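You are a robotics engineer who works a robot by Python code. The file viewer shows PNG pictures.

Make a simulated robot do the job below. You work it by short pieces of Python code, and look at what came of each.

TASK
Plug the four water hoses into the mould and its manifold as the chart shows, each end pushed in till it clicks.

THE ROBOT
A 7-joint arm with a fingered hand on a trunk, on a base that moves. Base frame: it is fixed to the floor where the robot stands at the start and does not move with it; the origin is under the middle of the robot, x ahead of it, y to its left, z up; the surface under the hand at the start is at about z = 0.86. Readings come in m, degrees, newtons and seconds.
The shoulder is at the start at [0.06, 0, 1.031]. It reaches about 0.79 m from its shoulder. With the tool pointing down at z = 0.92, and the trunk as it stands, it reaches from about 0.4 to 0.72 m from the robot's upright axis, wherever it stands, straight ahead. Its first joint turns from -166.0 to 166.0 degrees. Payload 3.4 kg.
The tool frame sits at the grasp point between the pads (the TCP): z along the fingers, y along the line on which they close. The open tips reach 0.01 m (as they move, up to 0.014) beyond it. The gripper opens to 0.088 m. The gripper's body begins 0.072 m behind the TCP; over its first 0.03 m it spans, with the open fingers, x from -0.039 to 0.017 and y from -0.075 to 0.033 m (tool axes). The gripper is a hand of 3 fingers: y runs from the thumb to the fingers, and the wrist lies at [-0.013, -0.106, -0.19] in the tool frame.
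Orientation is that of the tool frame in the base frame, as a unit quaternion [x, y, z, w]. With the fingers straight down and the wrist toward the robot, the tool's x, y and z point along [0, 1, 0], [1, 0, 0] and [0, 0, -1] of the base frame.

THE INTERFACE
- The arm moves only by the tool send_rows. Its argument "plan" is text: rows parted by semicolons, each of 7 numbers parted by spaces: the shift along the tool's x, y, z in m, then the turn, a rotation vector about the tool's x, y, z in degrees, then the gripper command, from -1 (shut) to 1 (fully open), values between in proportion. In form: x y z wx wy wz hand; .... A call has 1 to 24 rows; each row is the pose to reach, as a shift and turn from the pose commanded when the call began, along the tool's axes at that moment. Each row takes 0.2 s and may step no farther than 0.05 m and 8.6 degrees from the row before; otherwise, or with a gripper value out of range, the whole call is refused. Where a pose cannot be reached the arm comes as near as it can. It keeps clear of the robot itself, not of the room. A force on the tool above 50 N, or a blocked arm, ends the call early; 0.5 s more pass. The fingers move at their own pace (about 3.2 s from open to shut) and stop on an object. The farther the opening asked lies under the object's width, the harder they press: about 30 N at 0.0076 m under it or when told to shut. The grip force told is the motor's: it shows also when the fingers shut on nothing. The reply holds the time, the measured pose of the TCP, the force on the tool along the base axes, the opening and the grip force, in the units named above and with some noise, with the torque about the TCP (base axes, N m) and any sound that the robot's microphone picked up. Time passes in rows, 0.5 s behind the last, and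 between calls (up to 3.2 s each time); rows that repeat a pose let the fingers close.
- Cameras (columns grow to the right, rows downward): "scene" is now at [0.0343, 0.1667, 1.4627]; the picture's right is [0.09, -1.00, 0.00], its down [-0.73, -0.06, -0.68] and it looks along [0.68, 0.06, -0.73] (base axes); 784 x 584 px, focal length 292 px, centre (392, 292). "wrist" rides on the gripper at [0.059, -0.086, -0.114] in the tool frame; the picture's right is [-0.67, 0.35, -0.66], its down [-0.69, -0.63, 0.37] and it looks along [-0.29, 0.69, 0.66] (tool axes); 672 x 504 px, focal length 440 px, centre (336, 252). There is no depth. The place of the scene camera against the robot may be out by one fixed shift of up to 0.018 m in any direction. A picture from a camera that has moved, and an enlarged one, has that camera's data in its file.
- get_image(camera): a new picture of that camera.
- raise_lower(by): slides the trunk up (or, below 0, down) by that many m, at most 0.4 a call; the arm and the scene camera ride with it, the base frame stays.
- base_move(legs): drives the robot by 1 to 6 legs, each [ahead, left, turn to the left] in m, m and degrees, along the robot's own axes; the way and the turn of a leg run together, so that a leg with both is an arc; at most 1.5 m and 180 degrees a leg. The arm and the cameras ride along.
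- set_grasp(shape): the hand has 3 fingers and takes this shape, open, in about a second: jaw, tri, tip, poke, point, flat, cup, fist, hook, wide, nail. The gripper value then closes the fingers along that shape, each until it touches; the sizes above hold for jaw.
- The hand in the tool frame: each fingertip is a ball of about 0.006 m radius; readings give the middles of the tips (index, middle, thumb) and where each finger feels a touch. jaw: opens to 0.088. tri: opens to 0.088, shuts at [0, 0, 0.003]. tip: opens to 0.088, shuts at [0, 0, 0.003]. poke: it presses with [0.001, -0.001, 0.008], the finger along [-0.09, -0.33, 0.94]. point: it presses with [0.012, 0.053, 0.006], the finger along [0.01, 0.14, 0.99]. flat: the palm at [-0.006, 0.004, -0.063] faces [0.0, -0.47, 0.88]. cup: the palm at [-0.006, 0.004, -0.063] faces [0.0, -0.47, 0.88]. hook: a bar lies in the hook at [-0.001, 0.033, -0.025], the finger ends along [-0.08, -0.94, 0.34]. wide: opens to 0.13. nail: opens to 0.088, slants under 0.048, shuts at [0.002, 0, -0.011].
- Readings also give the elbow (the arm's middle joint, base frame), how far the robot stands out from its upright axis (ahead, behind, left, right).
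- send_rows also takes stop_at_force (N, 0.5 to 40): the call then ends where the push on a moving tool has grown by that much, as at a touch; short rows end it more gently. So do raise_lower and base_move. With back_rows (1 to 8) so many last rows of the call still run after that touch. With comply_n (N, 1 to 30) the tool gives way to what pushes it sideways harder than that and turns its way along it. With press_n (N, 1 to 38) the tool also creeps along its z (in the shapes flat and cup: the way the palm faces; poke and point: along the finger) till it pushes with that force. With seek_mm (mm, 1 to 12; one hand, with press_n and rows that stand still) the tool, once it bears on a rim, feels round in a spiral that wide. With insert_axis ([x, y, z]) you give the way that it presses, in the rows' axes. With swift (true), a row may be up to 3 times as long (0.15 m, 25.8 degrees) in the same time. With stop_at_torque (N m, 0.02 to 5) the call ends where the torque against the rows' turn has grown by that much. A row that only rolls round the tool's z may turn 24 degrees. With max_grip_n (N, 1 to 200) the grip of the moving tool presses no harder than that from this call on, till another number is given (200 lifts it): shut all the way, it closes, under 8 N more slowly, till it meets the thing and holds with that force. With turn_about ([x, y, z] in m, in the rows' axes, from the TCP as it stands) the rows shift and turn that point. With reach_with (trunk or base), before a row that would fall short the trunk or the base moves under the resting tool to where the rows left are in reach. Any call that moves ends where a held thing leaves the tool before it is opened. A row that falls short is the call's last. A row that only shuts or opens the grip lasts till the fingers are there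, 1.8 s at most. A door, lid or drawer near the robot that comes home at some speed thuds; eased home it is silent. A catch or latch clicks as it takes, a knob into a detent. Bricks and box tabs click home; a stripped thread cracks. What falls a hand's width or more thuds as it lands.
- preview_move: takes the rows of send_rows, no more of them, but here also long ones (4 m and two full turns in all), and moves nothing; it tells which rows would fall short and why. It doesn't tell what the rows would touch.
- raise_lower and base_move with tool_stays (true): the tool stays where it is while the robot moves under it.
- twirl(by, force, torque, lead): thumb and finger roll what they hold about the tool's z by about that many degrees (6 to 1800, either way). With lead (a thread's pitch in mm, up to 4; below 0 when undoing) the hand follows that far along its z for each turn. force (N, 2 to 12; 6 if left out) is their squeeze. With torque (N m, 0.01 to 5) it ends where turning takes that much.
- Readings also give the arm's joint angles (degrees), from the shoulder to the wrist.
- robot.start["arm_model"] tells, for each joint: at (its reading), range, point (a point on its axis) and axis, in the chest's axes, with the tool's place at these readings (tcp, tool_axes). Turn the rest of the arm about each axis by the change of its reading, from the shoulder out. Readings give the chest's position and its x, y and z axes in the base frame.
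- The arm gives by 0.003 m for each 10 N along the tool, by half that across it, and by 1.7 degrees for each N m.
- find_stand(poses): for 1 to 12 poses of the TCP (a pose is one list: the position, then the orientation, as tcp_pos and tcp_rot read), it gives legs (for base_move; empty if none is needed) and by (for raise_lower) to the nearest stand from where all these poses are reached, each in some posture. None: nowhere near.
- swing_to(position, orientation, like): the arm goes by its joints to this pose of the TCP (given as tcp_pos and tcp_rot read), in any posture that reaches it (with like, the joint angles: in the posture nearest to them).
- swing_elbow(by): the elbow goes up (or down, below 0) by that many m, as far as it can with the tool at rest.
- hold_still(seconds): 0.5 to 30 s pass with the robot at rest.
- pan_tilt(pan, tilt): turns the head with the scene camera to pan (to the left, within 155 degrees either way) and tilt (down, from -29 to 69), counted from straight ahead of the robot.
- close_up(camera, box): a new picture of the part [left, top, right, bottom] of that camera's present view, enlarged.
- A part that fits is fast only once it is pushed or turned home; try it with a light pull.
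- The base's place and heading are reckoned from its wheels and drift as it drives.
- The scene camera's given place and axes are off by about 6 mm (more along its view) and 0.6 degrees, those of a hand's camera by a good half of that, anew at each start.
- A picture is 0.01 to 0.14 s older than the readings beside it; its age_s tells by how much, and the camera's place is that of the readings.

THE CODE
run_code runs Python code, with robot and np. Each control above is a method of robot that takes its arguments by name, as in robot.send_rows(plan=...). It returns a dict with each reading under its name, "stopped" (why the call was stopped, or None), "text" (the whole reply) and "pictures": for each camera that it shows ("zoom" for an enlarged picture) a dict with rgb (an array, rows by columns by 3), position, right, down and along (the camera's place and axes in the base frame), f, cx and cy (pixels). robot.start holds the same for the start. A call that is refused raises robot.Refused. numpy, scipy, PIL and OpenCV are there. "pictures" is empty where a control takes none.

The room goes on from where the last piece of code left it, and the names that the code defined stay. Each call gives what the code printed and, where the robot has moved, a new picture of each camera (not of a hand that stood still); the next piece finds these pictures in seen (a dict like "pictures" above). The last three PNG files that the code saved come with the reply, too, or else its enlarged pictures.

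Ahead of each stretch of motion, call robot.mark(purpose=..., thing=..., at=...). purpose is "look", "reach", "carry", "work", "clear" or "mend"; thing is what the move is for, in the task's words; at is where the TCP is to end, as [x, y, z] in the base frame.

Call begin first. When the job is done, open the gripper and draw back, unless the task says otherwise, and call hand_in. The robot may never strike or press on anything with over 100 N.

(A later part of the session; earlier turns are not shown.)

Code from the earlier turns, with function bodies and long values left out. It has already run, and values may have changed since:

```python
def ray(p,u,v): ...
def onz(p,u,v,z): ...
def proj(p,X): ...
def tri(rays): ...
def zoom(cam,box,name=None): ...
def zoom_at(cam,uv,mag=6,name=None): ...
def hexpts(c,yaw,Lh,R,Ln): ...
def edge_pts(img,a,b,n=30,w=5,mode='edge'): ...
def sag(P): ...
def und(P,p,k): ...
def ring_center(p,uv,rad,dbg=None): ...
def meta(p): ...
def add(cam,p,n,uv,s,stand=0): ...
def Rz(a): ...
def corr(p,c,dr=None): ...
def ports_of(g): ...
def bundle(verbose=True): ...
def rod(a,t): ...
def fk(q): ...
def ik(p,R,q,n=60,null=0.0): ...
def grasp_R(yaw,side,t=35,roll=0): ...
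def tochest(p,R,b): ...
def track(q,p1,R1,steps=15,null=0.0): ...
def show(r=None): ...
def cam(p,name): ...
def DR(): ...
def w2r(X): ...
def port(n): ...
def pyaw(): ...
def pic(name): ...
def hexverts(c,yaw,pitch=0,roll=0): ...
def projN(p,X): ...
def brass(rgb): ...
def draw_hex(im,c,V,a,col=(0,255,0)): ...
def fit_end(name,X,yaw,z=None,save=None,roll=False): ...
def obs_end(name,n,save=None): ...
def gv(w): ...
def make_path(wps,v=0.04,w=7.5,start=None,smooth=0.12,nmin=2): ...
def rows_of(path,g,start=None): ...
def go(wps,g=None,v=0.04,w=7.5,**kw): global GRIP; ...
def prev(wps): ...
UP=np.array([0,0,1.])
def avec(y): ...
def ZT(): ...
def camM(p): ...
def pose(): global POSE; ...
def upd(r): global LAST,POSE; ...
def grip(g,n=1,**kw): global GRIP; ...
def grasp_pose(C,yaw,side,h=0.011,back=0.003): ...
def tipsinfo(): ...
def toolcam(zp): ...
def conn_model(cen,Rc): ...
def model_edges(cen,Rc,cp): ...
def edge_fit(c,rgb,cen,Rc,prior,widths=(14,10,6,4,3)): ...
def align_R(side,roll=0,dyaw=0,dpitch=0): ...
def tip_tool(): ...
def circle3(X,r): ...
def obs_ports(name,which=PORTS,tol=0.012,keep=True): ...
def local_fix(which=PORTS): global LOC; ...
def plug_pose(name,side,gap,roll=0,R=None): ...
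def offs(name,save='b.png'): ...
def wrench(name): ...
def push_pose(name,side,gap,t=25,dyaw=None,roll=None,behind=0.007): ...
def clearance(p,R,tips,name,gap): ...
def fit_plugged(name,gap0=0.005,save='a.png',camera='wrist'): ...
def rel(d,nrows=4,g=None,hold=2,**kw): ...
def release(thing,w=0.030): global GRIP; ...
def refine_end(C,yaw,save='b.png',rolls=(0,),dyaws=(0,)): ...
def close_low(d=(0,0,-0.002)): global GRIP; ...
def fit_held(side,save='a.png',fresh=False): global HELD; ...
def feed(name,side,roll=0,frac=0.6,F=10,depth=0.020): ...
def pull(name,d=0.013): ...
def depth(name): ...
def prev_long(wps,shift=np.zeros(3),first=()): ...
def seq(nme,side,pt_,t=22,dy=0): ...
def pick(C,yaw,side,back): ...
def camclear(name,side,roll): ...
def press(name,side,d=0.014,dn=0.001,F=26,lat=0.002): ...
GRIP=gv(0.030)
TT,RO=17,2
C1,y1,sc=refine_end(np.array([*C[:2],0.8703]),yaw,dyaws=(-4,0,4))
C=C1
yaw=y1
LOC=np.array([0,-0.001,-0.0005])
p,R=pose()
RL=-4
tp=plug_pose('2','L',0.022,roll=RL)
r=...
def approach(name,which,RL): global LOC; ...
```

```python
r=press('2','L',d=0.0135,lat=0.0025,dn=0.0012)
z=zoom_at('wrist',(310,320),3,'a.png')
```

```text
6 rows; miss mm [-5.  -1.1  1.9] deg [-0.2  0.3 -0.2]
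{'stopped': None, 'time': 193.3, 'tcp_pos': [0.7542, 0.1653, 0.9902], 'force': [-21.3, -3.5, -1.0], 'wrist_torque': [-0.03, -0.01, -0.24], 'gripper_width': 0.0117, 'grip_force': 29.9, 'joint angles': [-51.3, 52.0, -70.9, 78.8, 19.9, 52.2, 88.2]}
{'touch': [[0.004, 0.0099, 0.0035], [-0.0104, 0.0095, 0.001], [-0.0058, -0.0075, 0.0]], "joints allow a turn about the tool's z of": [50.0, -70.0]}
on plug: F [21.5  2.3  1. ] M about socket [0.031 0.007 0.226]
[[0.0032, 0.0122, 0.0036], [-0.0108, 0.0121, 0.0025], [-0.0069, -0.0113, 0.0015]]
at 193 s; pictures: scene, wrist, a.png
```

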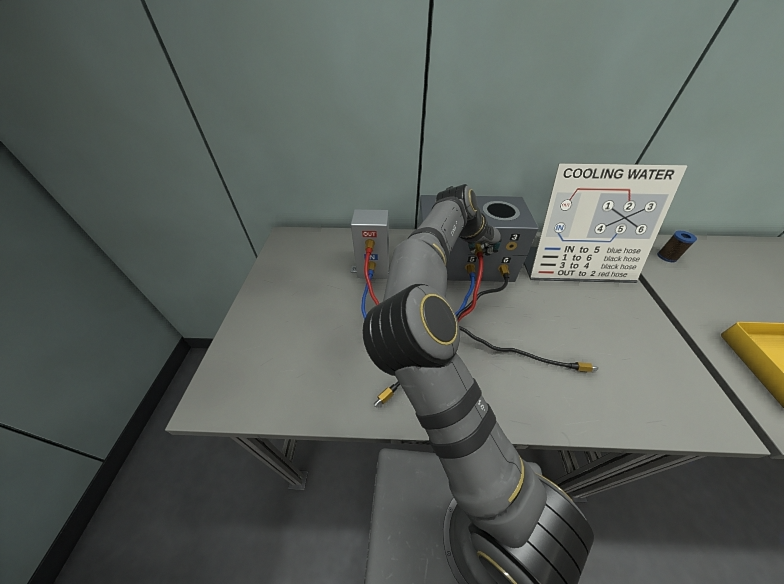

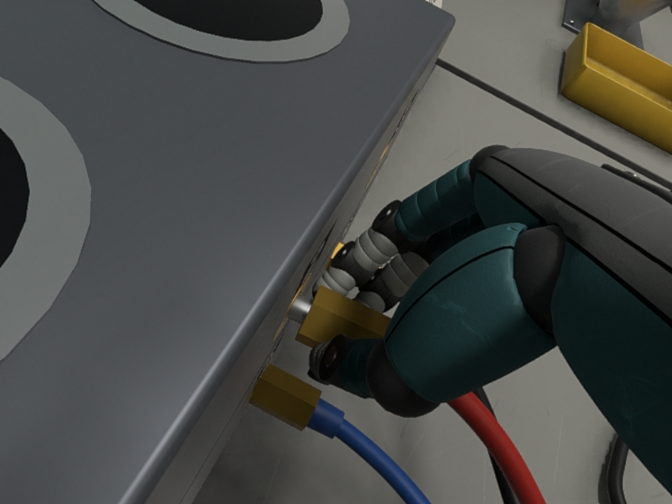

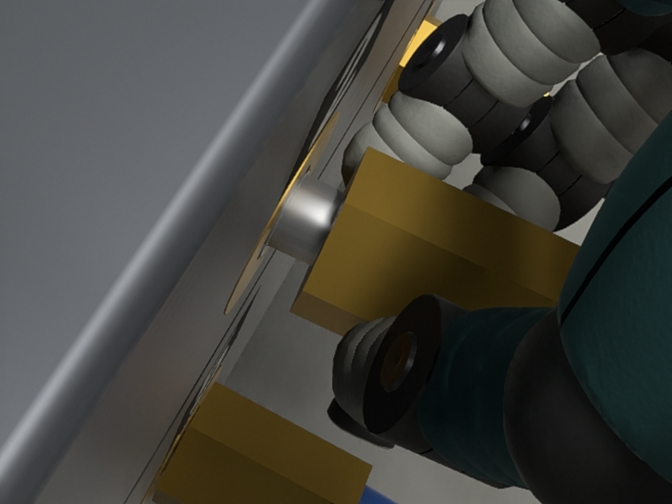

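```python
r=rel(Rz(pyaw())@[0.0015,0.005,0],nrows=3,hold=3);wrench('2');print(r['fingertips'])
z=zoom_at('wrist',(310,320),3,'a.png')
```

```text
{'stopped': None, 'time': 194.7, 'tcp_pos': [0.7571, 0.1659, 0.9902], 'force': [-20.8, -10.2, -2.2], 'wrist_torque': [-0.03, -0.05, -0.27], 'gripper_width': 0.012, 'grip_force': 30.3, 'joint angles': [-51.1, 52.5, -70.9, 77.7, 19.8, 53.1, 88.9]}
{'mean force': [-21.09, -9.53, -2.29], 'touch': [[0.0047, 0.0107, 0.004], [-0.0098, 0.0101, 0.0019], [-0.0071, -0.0071, -0.001]], "joints allow a turn about the tool's z of": [50.0, -70.0]}
on plug: F [21.6  8.3  2.3] M about socket [0.041 0.068 0.122]
[[0.0048, 0.0136, 0.0037], [-0.0107, 0.0126, 0.0031], [-0.0067, -0.0093, 0.0011]]
at 195 s; pictures: scene, wrist, a.png
```

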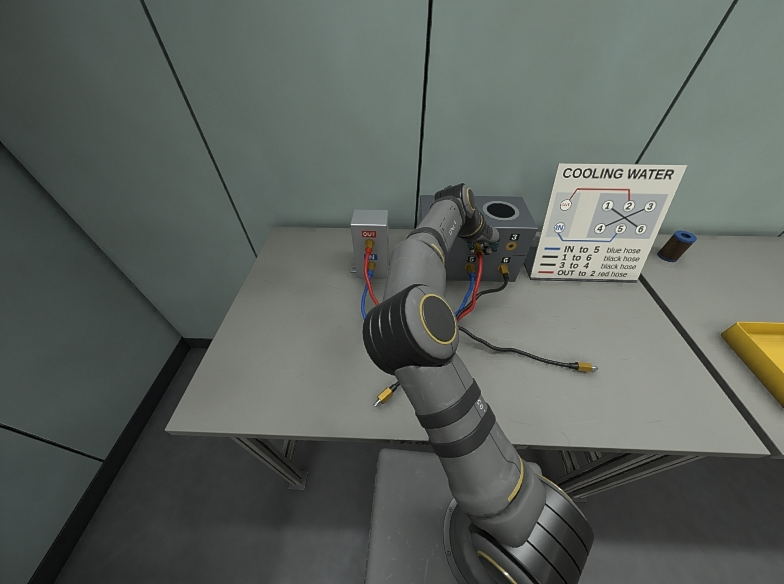

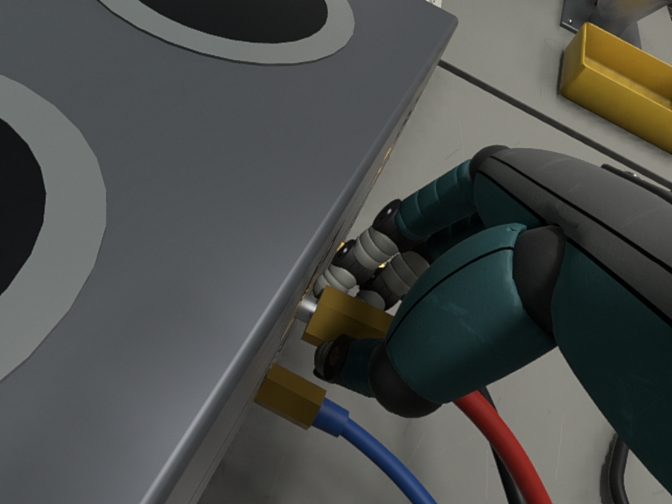

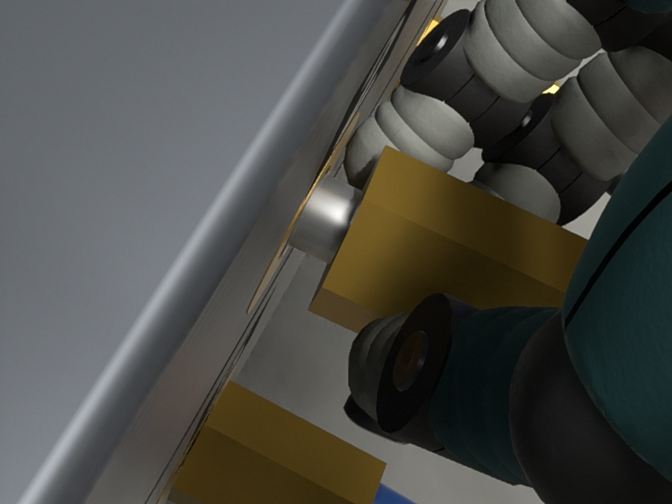

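```python
def regrip(name,off,gap=0.006):
    global GRIP
    pp,Rp=push_pose(name,'L',gap);pp=pp+[0,-0.001,-0.002]
    robot.mark(purpose='work',thing='push hose end into port %s from behind its shoulder'%name,at=pp.tolist())
    p,R=pose();off=np.array(off)
    path=[(p+off/2,R),(p,R),(p,R),(p,R)]+make_path([(pp,Rp)],v=0.008,w=5)
    GRIP=gv(0.030)
    r=upd(robot.send_rows(plan=rows_of(path,[-1]+[GRIP]*(len(path)-1),start=(p+off,R))));show()
    p,R=pose();print((p-pp)*1e3)
regrip('2',[0.0055,0.0052,-0.001])
local_fix(['3']);cen,Rc,gap=fit_plugged('2',0.007)
```

```text
{'stopped': None, 'time': 197.2, 'tcp_pos': [0.7317, 0.166, 0.9949], 'force': [0.1, -0.5, -0.1], 'wrist_torque': [0.02, -0.01, 0.02], 'gripper_width': 0.0307, 'grip_force': 0.0, 'joint angles': [-63.4, 43.8, -74.8, 96.9, 13.2, 33.4, 75.6]}
{"joints allow a turn about the tool's z of": [90.0, -50.0]}
[ 3.0953  0.9923 -0.1653]
local ['3'] [1.8 0.4 0.4] res [0.3 0.3]
plugged 2 score 130 131 gap mm 5.4 centre [-19.4  -0.7  -1.3] ypr [ 0.9 -2.6 16.4]
 tips rel shoulder centre [[9.1, -16.8, 5.1], [-2.5, -21.2, -0.1], [-8.0, 22.0, 0.2]]
at 197 s; pictures: scene, wrist, a.png
```

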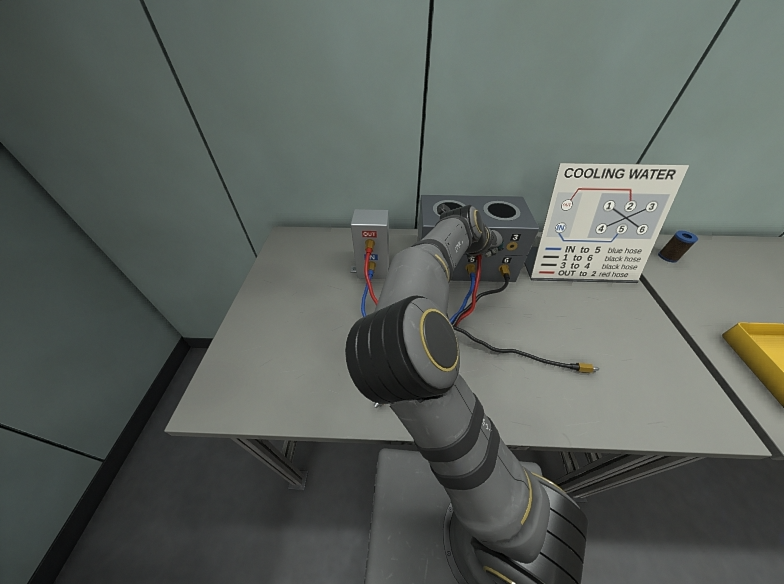

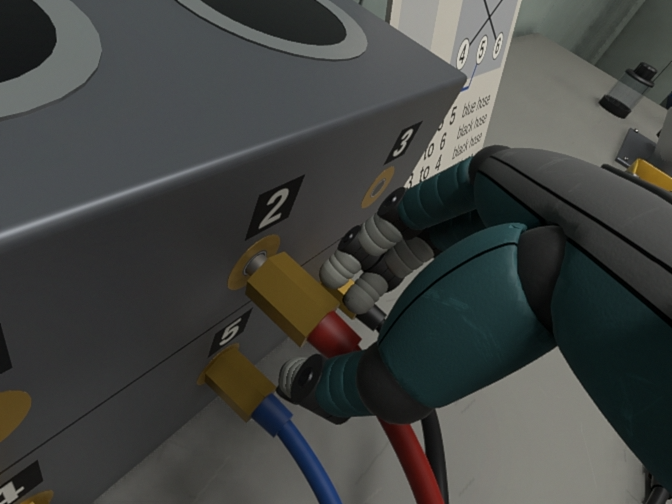

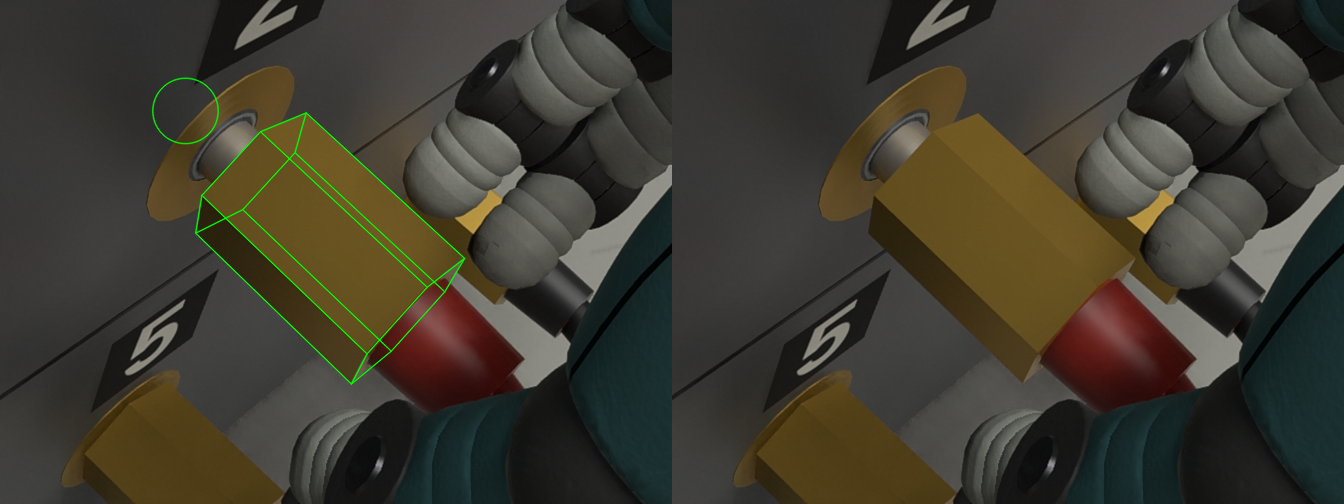

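```python
p,R=pose();Q=Rz(pyaw());p2=p+Q@[-0.0018,-0.0003,-0.0005]
GRIP=-1;r=upd(robot.send_rows(plan=rows_of([(p2,R)]*5,[gv(0.03)]+[-1]*4)));show();wrench('2');print(r['fingertips'])
z=zoom_at('wrist',(290,310),2.6,'b.png')
r=press('2','L',d=0.017,lat=0.0015,dn=0.0015,F=34)
z=zoom_at('wrist',(290,310),2.6,'a.png')
```

```text
{'stopped': None, 'time': 199.4, 'tcp_pos': [0.7291, 0.1628, 0.9938], 'force': [-2.1, -2.0, 0.5], 'wrist_torque': [0.06, -0.03, -0.15], 'gripper_width': 0.0086, 'grip_force': 29.8, 'joint angles': [-63.9, 43.5, -75.2, 97.5, 13.0, 33.3, 75.5]}
{'mean force': [-2.73, -0.73, 0.31], 'touch': [[0.0084, 0.0112, 0.0038], [-0.0047, 0.0058, 0.005], [0.0026, -0.0053, 0.0037]], "joints allow a turn about the tool's z of": [100.0, -50.0]}
on plug: F [ 2.8  0.6 -0.3] M about socket [-0.059  0.026  0.125]
[[0.0069, 0.0128, 0.0032], [-0.007, 0.0092, 0.0029], [0.0031, -0.0066, 0.0014]]
7 rows; miss mm [-8.3 -4.3  3.8] deg [-0.1  0.3 -0.5]
{'stopped': None, 'time': 201.4, 'tcp_pos': [0.7367, 0.163, 0.9961], 'force': [-29.3, -3.0, 7.4], 'wrist_torque': [0.01, 0.09, -0.26], 'gripper_width': 0.0082, 'grip_force': 30.0, 'joint angles': [-60.2, 45.1, -73.0, 93.4, 13.7, 35.4, 75.5]}
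{'touch': [[0.0079, 0.0101, 0.005], [-0.009, 0.0048, 0.0057], [-0.0037, -0.0071, 0.0025]], "joints allow a turn about the tool's z of": [80.0, -50.0]}
on plug: F [29.4  1.3 -7.4] M about socket [-0.002 -0.227  0.288]
[[0.0059, 0.011, 0.0019], [-0.0096, 0.0078, 0.0021], [-0.0037, -0.0099, 0.0018]]
at 201 s; pictures: scene, wrist, b.png, a.png
```

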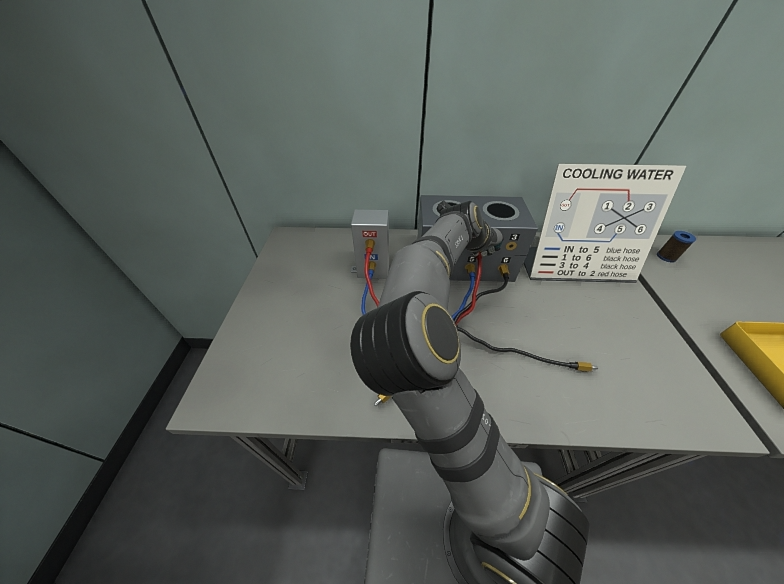

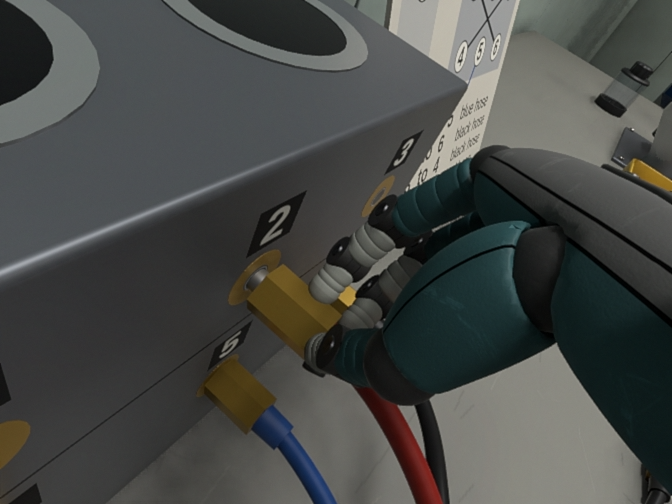

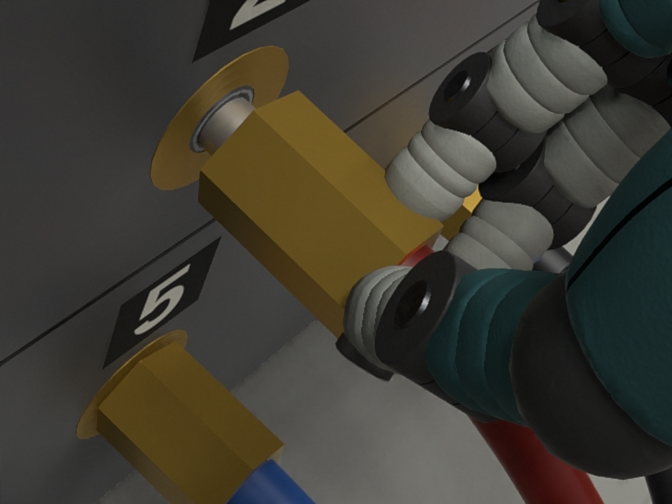

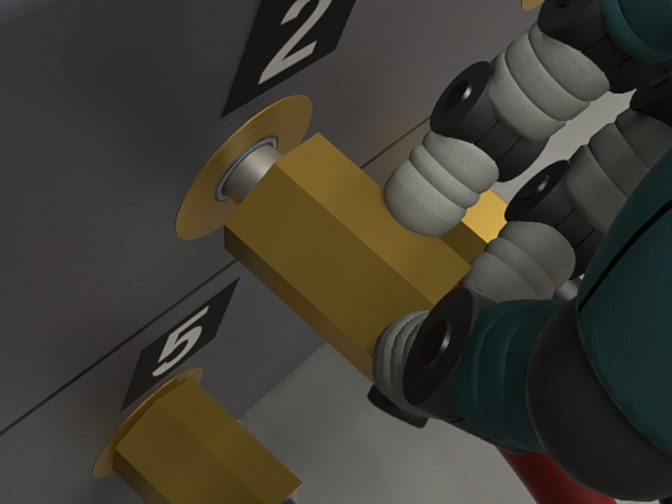

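```python
r=rel(Rz(pyaw())@[0.0,0.0045,0.003],nrows=4,hold=3);wrench('2');print(r['fingertips'])
z=zoom_at('wrist',(290,310),2.6,'a.png')
```

```text
{'stopped': None, 'time': 202.8, 'tcp_pos': [0.7417, 0.1644, 0.9988], 'force': [-18.0, -10.2, 6.2], 'wrist_torque': [-0.07, 0.03, -0.39], 'gripper_width': 0.0081, 'grip_force': 30.0, 'joint angles': [-60.5, 45.5, -73.4, 92.5, 13.6, 36.1, 76.2]}
{'mean force': [-18.6, -8.79, 6.4], 'touch': [[0.0079, 0.0113, 0.0071], [-0.0086, 0.0068, 0.0069], [-0.0041, -0.0049, 0.003]], "joints allow a turn about the tool's z of": [80.0, -50.0], 'heard': 'snap'}
on plug: F [19.1  7.7 -6.4] M about socket [ 0.013 -0.104  0.142]
[[0.0071, 0.0116, 0.0026], [-0.0114, 0.009, 0.0028], [-0.0025, -0.0071, 0.0014]]
at 203 s; pictures: scene, wrist, a.png
```

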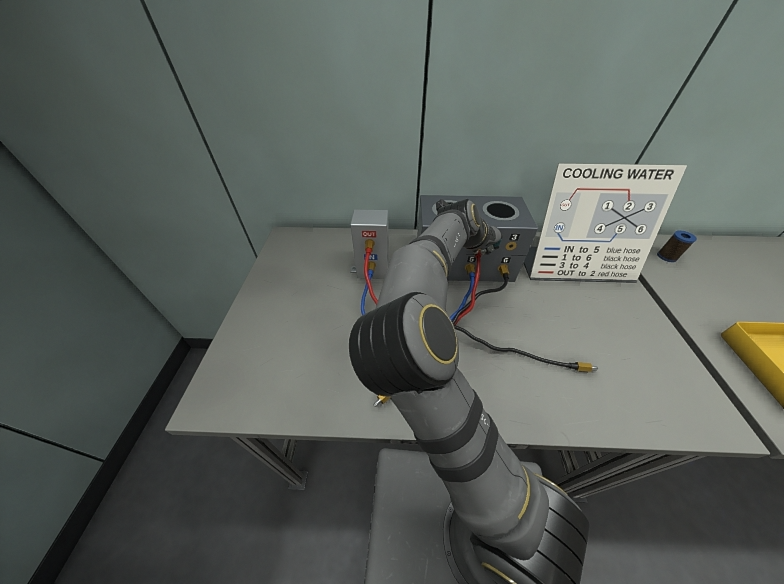

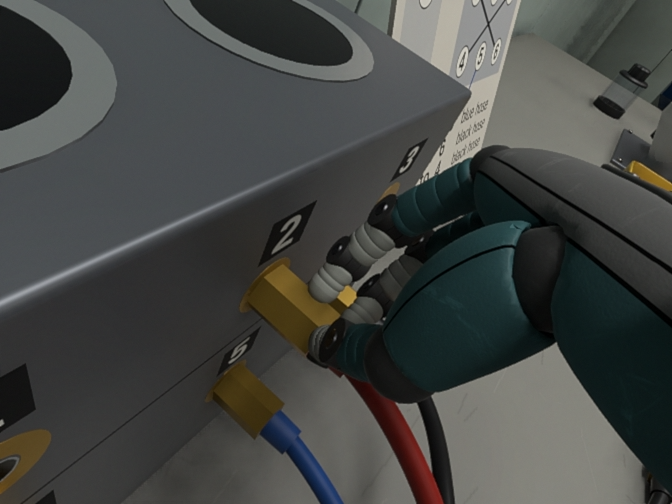

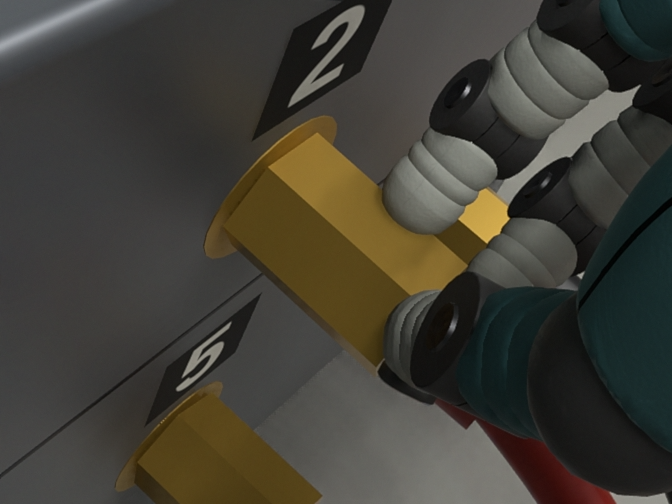

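```python
def pull(name,d=0.012,lat=0,up=0.001):
    n=avec(pyaw());robot.mark(purpose='work',thing='light pull on the hose end in port '+name,at=(pose()[0]-0.004*n).tolist())
    r=rel(Rz(pyaw())@[-d,lat,up]);wrench(name);return r
r=pull('2',0.015,-0.006,0.0);z=zoom_at('wrist',(290,310),2.6,'a.png')
if r['force'][0]>1.0:
    release('red hose end in port 2')
    zoom_at('scene',(470,330),2.8,'b.png')
```

```text
{'stopped': 'stopped in row 6: the held thing left the tool; the commanded pose is now the measured one', 'time': 205.0, 'tcp_pos': [0.7316, 0.1608, 0.9985], 'force': [-0.7, -0.9, 2.4], 'wrist_torque': [-0.03, -0.01, 0.05], 'gripper_width': 0.0039, 'grip_force': 30.3, 'joint angles': [-63.1, 43.1, -74.9, 96.9, 12.8, 33.3, 74.9]}
{'mean force': [0.28, -2.68, 5.87], 'touch': [None, None, [0.0019, 0.0049, 0.0041]], "joints allow a turn about the tool's z of": [90.0, -50.0], 'stopped in row 6': 'the held thing left the tool; the commanded pose is now the measured one'}
on plug: F [-0.1  2.7 -5.9] M about socket [ 0.039 -0.244 -0.166]
at 205 s; pictures: scene, wrist, a.png
```

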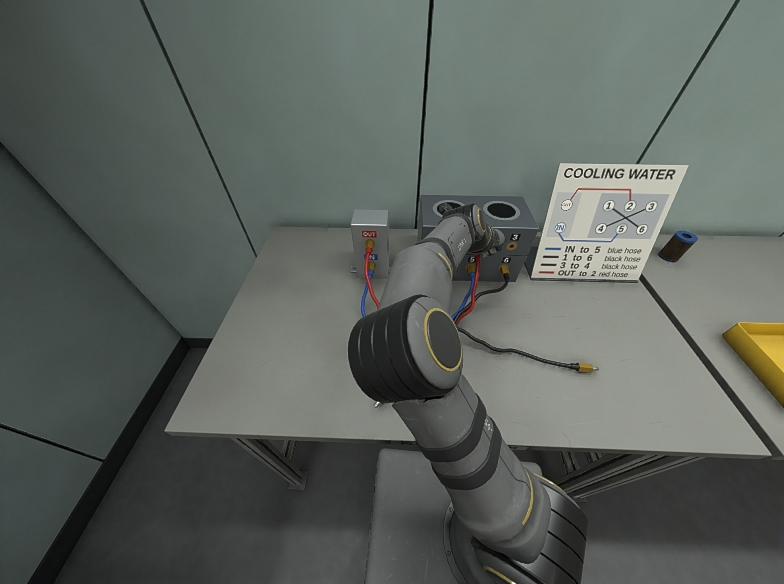

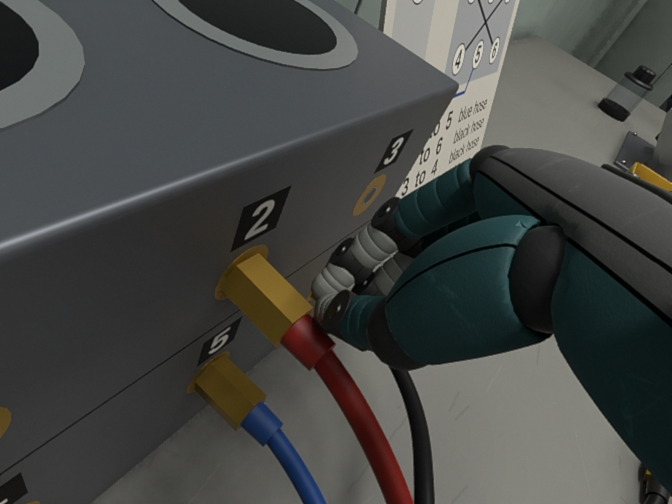

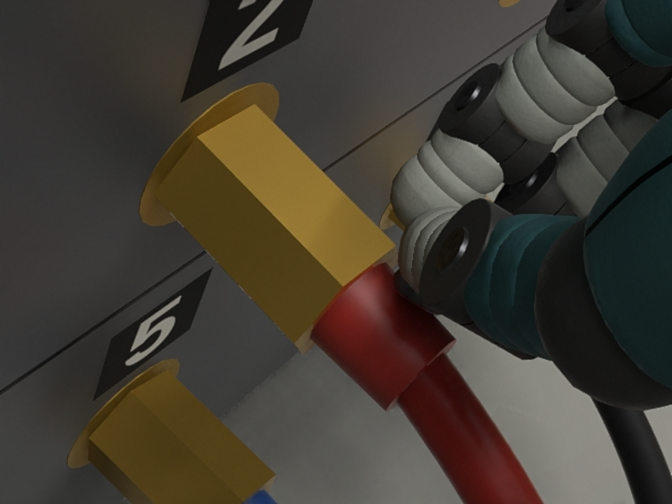

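```python
c=cam(pic('scene'),'scene');C,yaw,*_=fit_end('scene',onz(c,585,368,0.871),-97,roll=True,save='a.png')
pg,Rg=grasp_pose(C,yaw,'L',h=0.009,back=0.004);p,R=pose()
W=[(p+[-0.015,-0.005,0.035],R),(pg+[0.03,0.04,0.10],grasp_R(yaw+15,'L',TT,RO)),(pg+UP*0.04-0.01*avec(yaw),Rg)]
rr=prev(W+[(pg,Rg)])
if 'every row' in rr['text']:
    robot.mark(purpose='reach',thing='free end of the black hose from port 4',at=pg.tolist())
    r=go(W,g=gv(0.030),v=0.025,w=7.5)
    C1,y1,sc=refine_end(C,yaw,rolls=(0,20,40),dyaws=(-4,0,4))
    zoom_at('scene',(440,320),2.8,'c.png')
```

```text
scene end [ 0.5127 -0.0673  0.8707] yaw -92.5 roll -4 grow -1.1 rms 1.21 px (0.37 mm/px)
20 every row is in reach
fingertips at the last pose, as now bent (base frame): [[0.5, -0.068, 0.871], [0.507, -0.054, 0.866], [0.509, -0.063, 0.873]]
20 rows; miss mm [2.2 3.8 0.1] deg [-0.3  0.2 -0.1]
{'stopped': None, 'time': 209.6, 'tcp_pos': [0.5149, -0.0526, 0.9122], 'force': [0.2, 0.3, -0.6], 'wrist_torque': [0.02, 0.03, 0.02], 'gripper_width': 0.0301, 'grip_force': 0.1, 'joint angles': [-25.6, 68.5, -78.9, 86.2, 27.0, 93.6, 133.5]}
{"joints allow a turn about the tool's z of": [60.0, -160.0]}
refined [ 0.5124 -0.0654  0.87  ] shift mm [-0.3  1.9 -0.7] ypr [-90.7  -0.4   0.4] score 141 143
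at 210 s; pictures: scene, wrist, a.png, b.png, c.png
```

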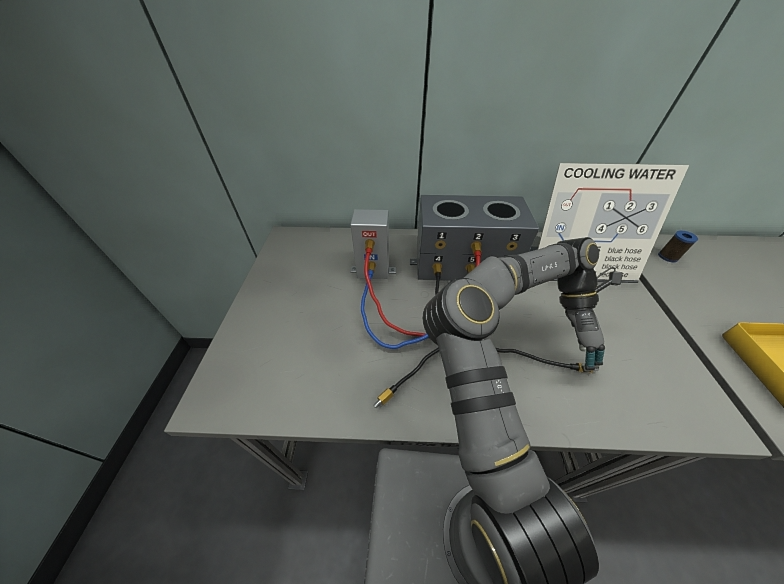

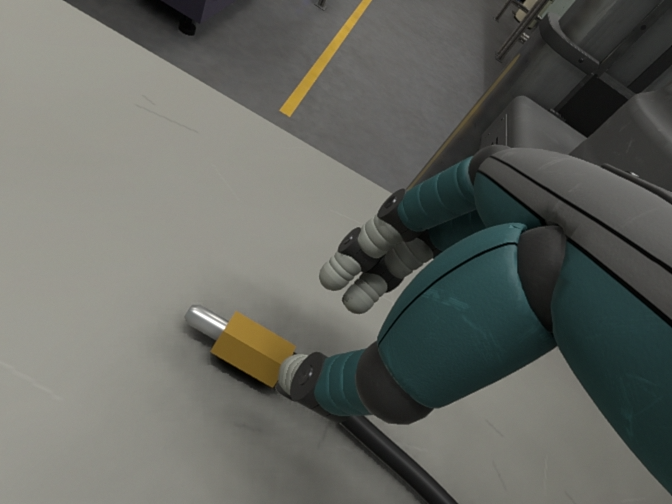

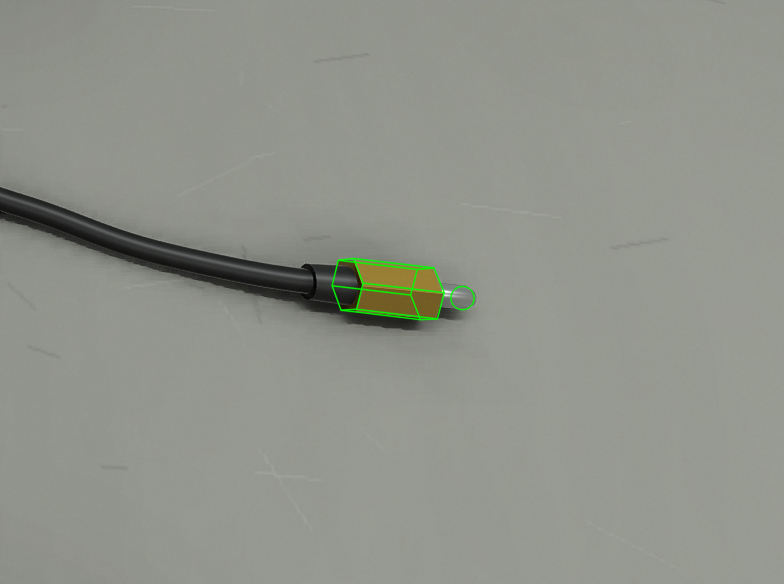

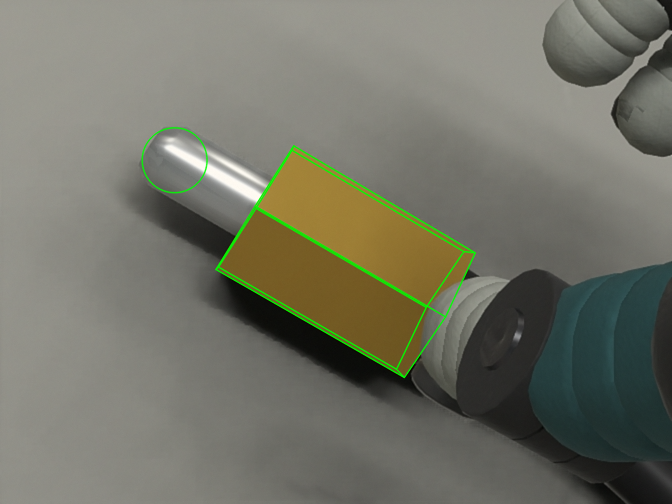

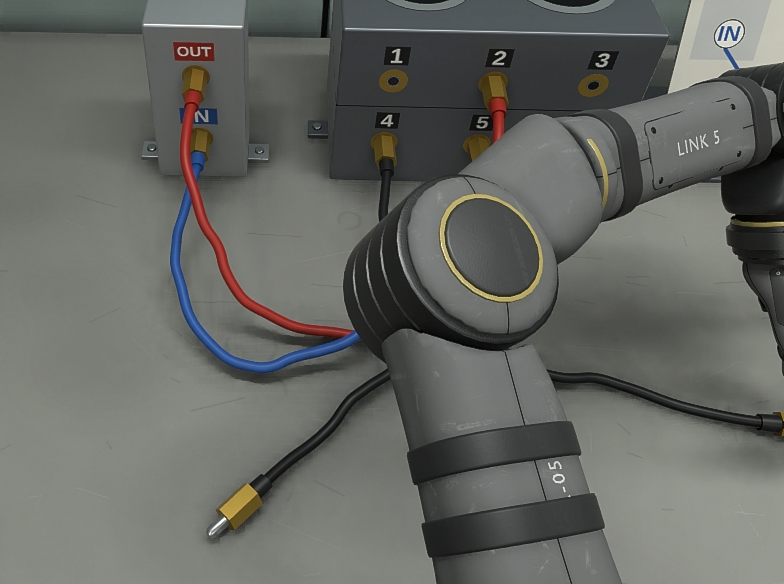

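```python
C=C1;yaw=y1;pick(C,yaw,'L',0.004)
```

```text
12 rows; miss mm [ 0.3 -2.2  4.7] deg [ 0.  -0.1 -0. ]
{'stopped': "stopped in row 12: the force on the tool changed by as much as was asked; the commanded pose now lies on the row's line, as far along as the tool got", 'time': 212.8, 'tcp_pos': [0.5112, -0.0652, 0.8721], 'force': [0.2, 0.1, 3.0], 'wrist_torque': [0.01, 0.04, -0.01], 'gripper_width': 0.0301, 'grip_force': 0.0, 'joint angles': [-23.9, 71.2, -75.3, 88.1, 29.1, 87.5, 132.8]}
{'touch': [None, [-0.0133, 0.0189, 0.0101], None], "joints allow a turn about the tool's z of": [60.0, -360.0], 'stopped in row 12': "the force on the tool changed by as much as was asked; the commanded pose now lies on the row's line, as far along as the tool got"}
[ 0.513  -0.0636  0.8714]
tip heights [np.float64(0.0105), np.float64(0.0071), np.float64(0.0085)] touch heights [None, np.float64(-0.0016), None]
{'stopped': None, 'time': 215.1, 'tcp_pos': [0.5122, -0.0638, 0.8712], 'force': [-1.6, 0.5, 5.0], 'wrist_torque': [-0.03, 0.05, -0.03], 'gripper_width': 0.0147, 'grip_force': 30.1, 'joint angles': [-23.8, 71.4, -75.2, 87.9, 29.2, 87.4, 133.0]}
{'mean force': [-1.57, -0.03, 6.21], 'touch': [[0.0043, 0.01, 0.0037], [-0.0101, 0.0107, 0.0021], [0.0009, -0.0095, 0.0012]], "joints allow a turn about the tool's z of": [60.0, -360.0]}
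[[0.0048, 0.0136, 0.0026], [-0.01, 0.0135, 0.0017], [-0.0008, -0.0127, 0.0012]] [ 0.5116 -0.064   0.8701]
tip heights [np.float64(0.0095), np.float64(0.006), np.float64(0.0083)] touch heights [np.float64(0.0082), np.float64(0.0055), np.float64(0.0089)]
held score 141 / 144 cen [ 0.0033  0.0005 -0.0001] axis [0.9389 0.007  0.3441] yaw -91.2 pitch -3.0
  tips in plug frame [[2.4, -13.2, 1.4], [-11.8, -14.3, -2.7], [-3.5, 12.1, -5.8]]
at 215 s; pictures: scene, wrist, b.png, a.png
```

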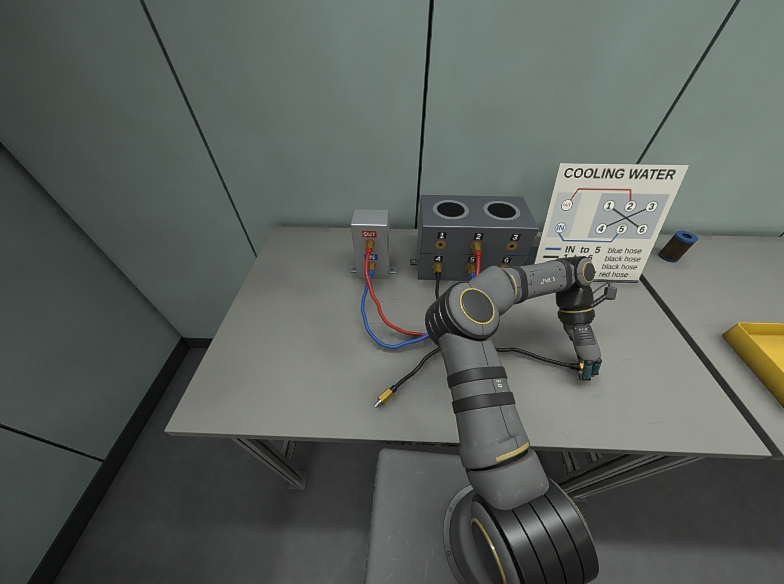

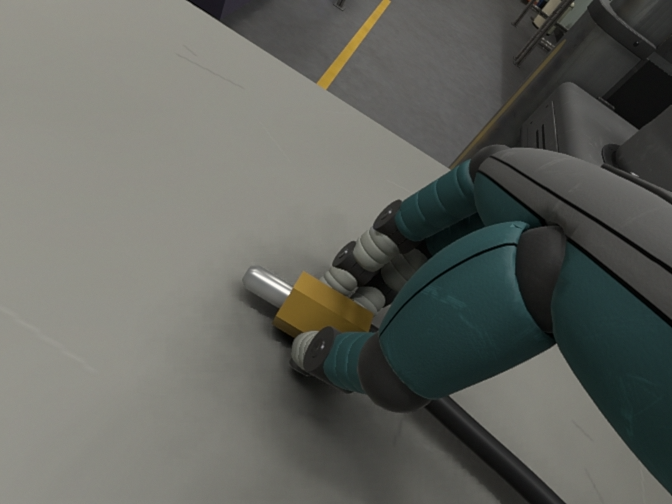

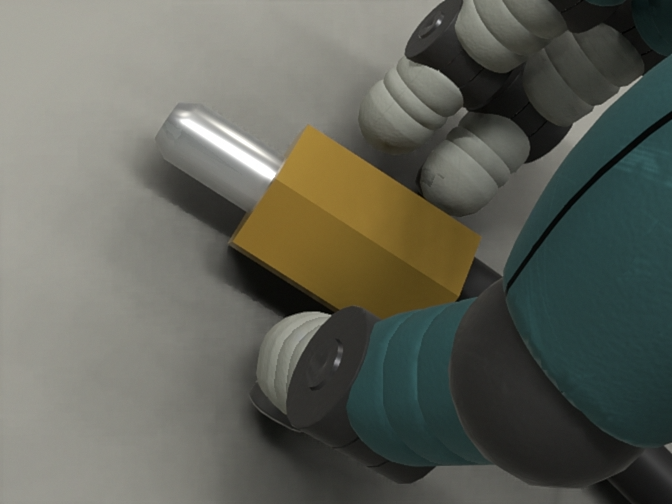

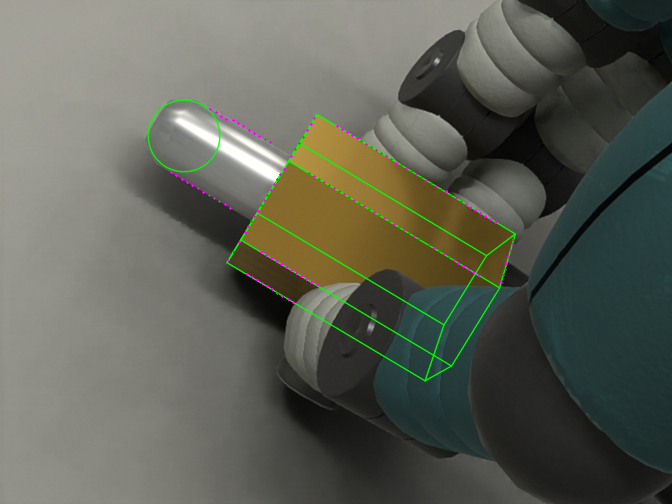

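```python
LOC=np.array([0.0005,-0.001,0.0]);p,R=pose();RL=-8;tp=plug_pose('3','L',0.022,roll=RL)
robot.mark(purpose='carry',thing='black hose end to port 3',at=tp[0].tolist())
r=go([(p+[0.008,0.004,0.045],grasp_R(yaw+5,'L',TT+3,RO)),(np.array([0.61,-0.005,0.972]),grasp_R(-45,'L',24,-2)),tp],v=0.022,w=6.5);print(r['fingertips'])
local_fix(['3']);fit_held('L',fresh=True);e=offs('3')
```

```text
19 rows; miss mm [-0.5 -2.  -1.7] deg [ 0.4 -0.4  0.1]
{'stopped': None, 'time': 219.7, 'tcp_pos': [0.7178, 0.0712, 0.9894], 'force': [-0.2, -0.7, -0.6], 'wrist_torque': [-0.01, -0.01, -0.02], 'gripper_width': 0.0142, 'grip_force': 21.2, 'joint angles': [-43.0, 41.4, -68.4, 87.8, 19.0, 48.3, 75.1]}
{'touch': [[0.0037, 0.0102, 0.0039], [-0.0087, 0.0103, 0.0003], [-0.0003, -0.0091, 0.0013]], "joints allow a turn about the tool's z of": [70.0, -50.0]}
[[0.0045, 0.0127, 0.0031], [-0.0093, 0.0125, 0.0028], [-0.0003, -0.0134, 0.002]]
local ['3'] [-0.2 -1.1  0.4] res [-0.1  0.1]
held score 140 / 146 cen [0.0036 0.0006 0.0007] axis [ 0.8889 -0.0747  0.452 ] yaw 9.1 pitch -5.6
  tips in plug frame [[1.0, -12.3, 0.7], [-11.4, -12.4, -5.4], [-1.8, 13.3, -5.8]]
tip - port (in, left, up) mm [-21.6   1.   -5.6] axis [ 0.9901  0.1005 -0.0976]
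at 220 s; pictures: scene, wrist, a.png, b.png
```

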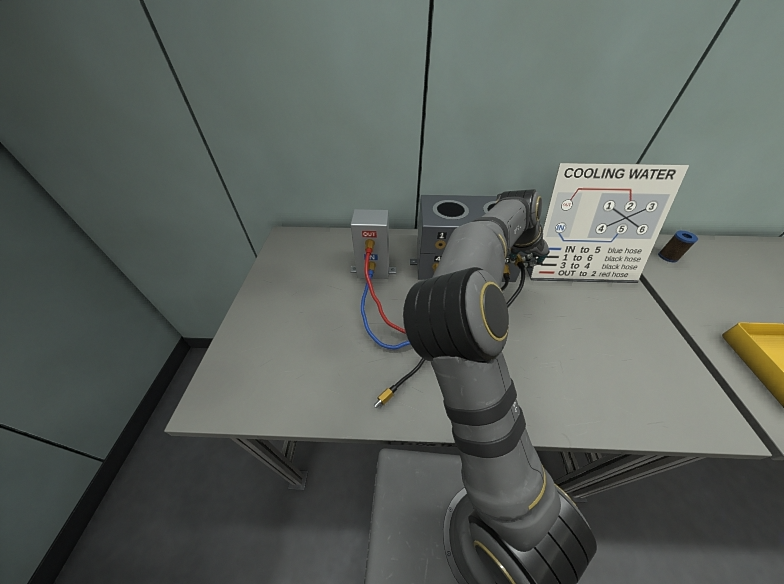

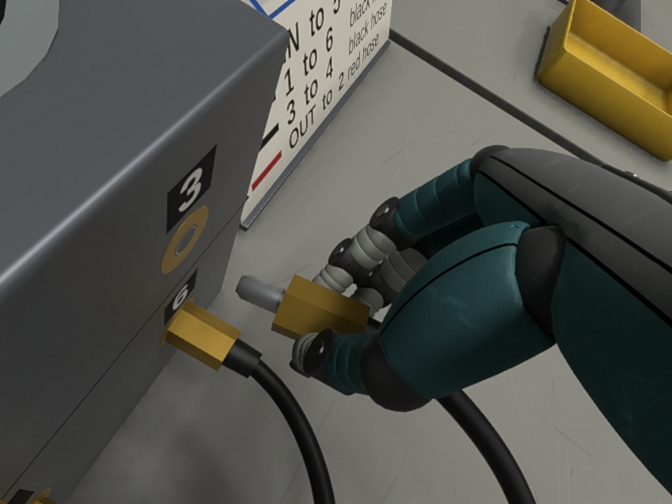

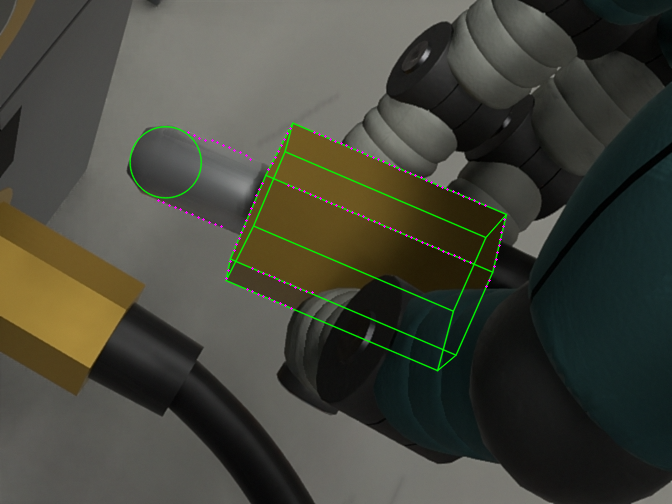

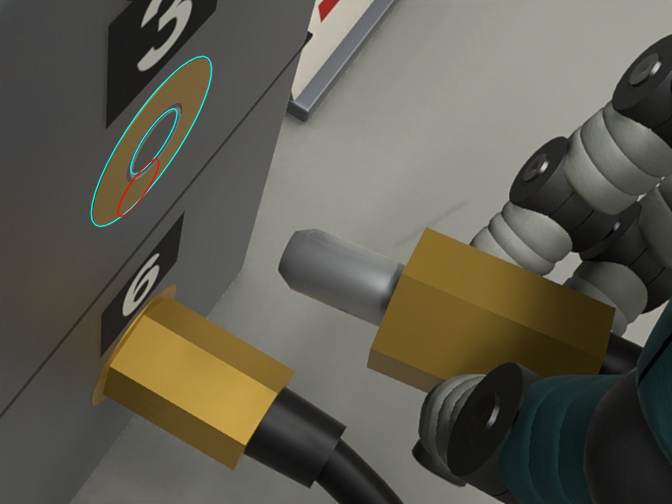

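```python
approach('3',['3'],RL)
```

```text
5 rows; miss mm [0.3 1.7 2.1] deg [-0.   0.4  0.2]
{'stopped': None, 'time': 221.2, 'tcp_pos': [0.734, 0.0766, 0.9931], 'force': [-0.5, -0.2, -0.6], 'wrist_torque': [0.01, -0.01, 0.04], 'gripper_width': 0.0144, 'grip_force': 21.6, 'joint angles': [-44.5, 45.0, -70.2, 86.4, 20.4, 47.0, 83.4]}
{'touch': [[0.0059, 0.0103, 0.0043], [-0.0083, 0.0095, 0.0001], [0.0016, -0.0095, 0.0013]], "joints allow a turn about the tool's z of": [70.0, -50.0]}
local [] [0. 0. 0.] res []
held score 143 / 146 cen [0.0043 0.0005 0.0006] axis [ 0.8906 -0.0752  0.4485] yaw 3.5 pitch -0.2
  tips in plug frame [[1.9, -12.8, 2.1], [-12.5, -12.0, -5.2], [-0.9, 12.9, -5.4]]
tip - port (in, left, up) mm [-5.1  1.8  2.4] axis [ 1.      0.0033 -0.0035]
at 221 s; pictures: scene, wrist, a.png, c.png
```

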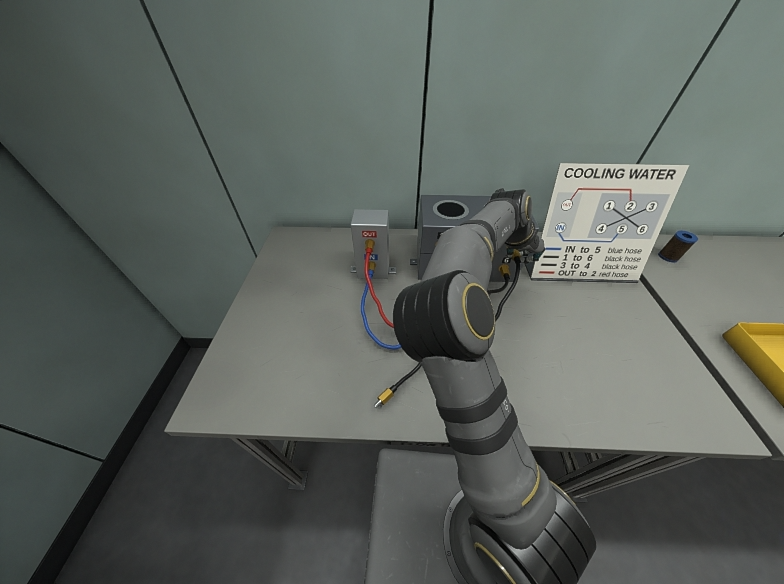

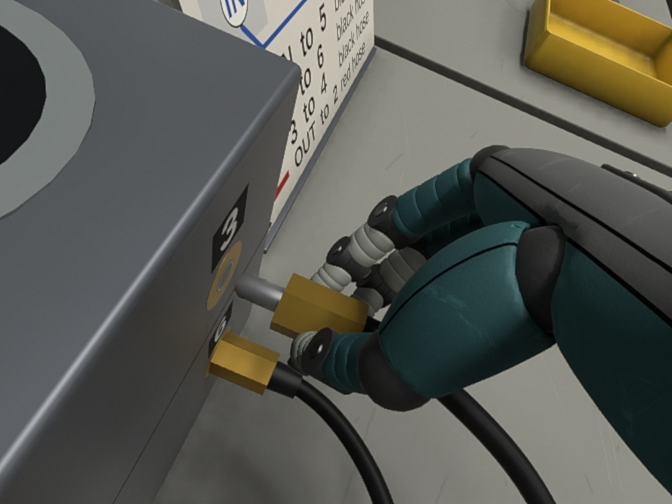

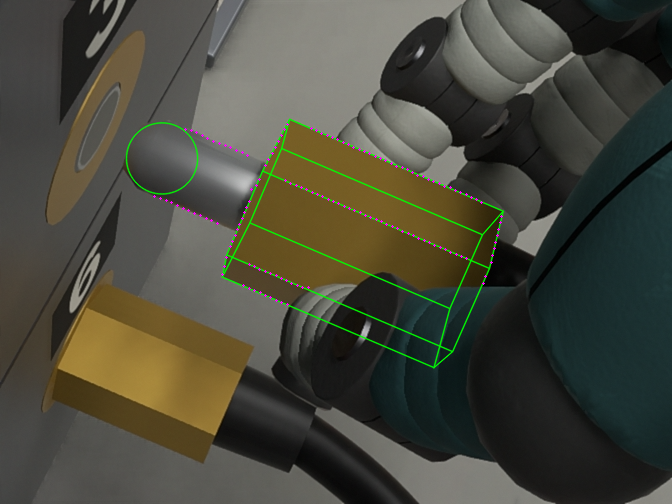

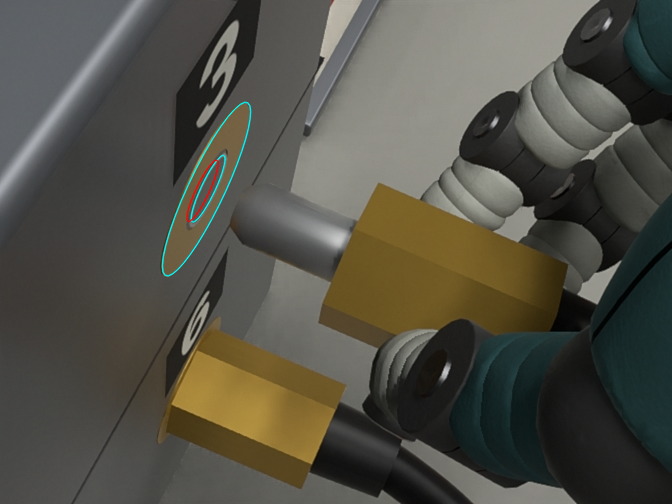

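```python
LOC=LOC+[0,0.0008,0.0005]
r=feed('3','L',roll=RL);print('depth',depth('3'));fit_held('L')
```

```text
11 rows; miss mm [-14.1  -0.8  -1.6] deg [-0.  -0.1 -0.3]
{'stopped': "stopped in row 8: the force on the tool changed by as much as was asked; the commanded pose now lies on the row's line, as far along as the tool got", 'time': 223.2, 'tcp_pos': [0.7428, 0.0754, 0.9893], 'force': [-2.7, -0.9, 0.2], 'wrist_torque': [-0.04, -0.02, -0.03], 'gripper_width': 0.0133, 'grip_force': 30.2, 'joint angles': [-42.2, 46.7, -69.0, 83.5, 21.0, 47.8, 84.2]}
{'touch': [[0.0052, 0.0098, 0.0027], [-0.0083, 0.0086, -0.0003], [-0.001, -0.0077, 0.0009]], "joints allow a turn about the tool's z of": [60.0, -60.0], 'stopped in row 8': "the force on the tool changed by as much as was asked; the commanded pose now lies on the row's line, as far along as the tool got"}
on plug: F [ 2.7  0.7 -0.2] M about socket [0.042 0.006 0.002]
depth 0.005823038738693426
held score 141 / 143 cen [ 0.0021  0.0007 -0.0017] axis [ 0.8089 -0.1135  0.5769] yaw 6.5 pitch -8.3
  tips in plug frame [[4.0, -12.3, 0.9], [-8.2, -11.3, -7.2], [-0.8, 10.5, -8.1]]
at 223 s; pictures: scene, wrist, a.png
```

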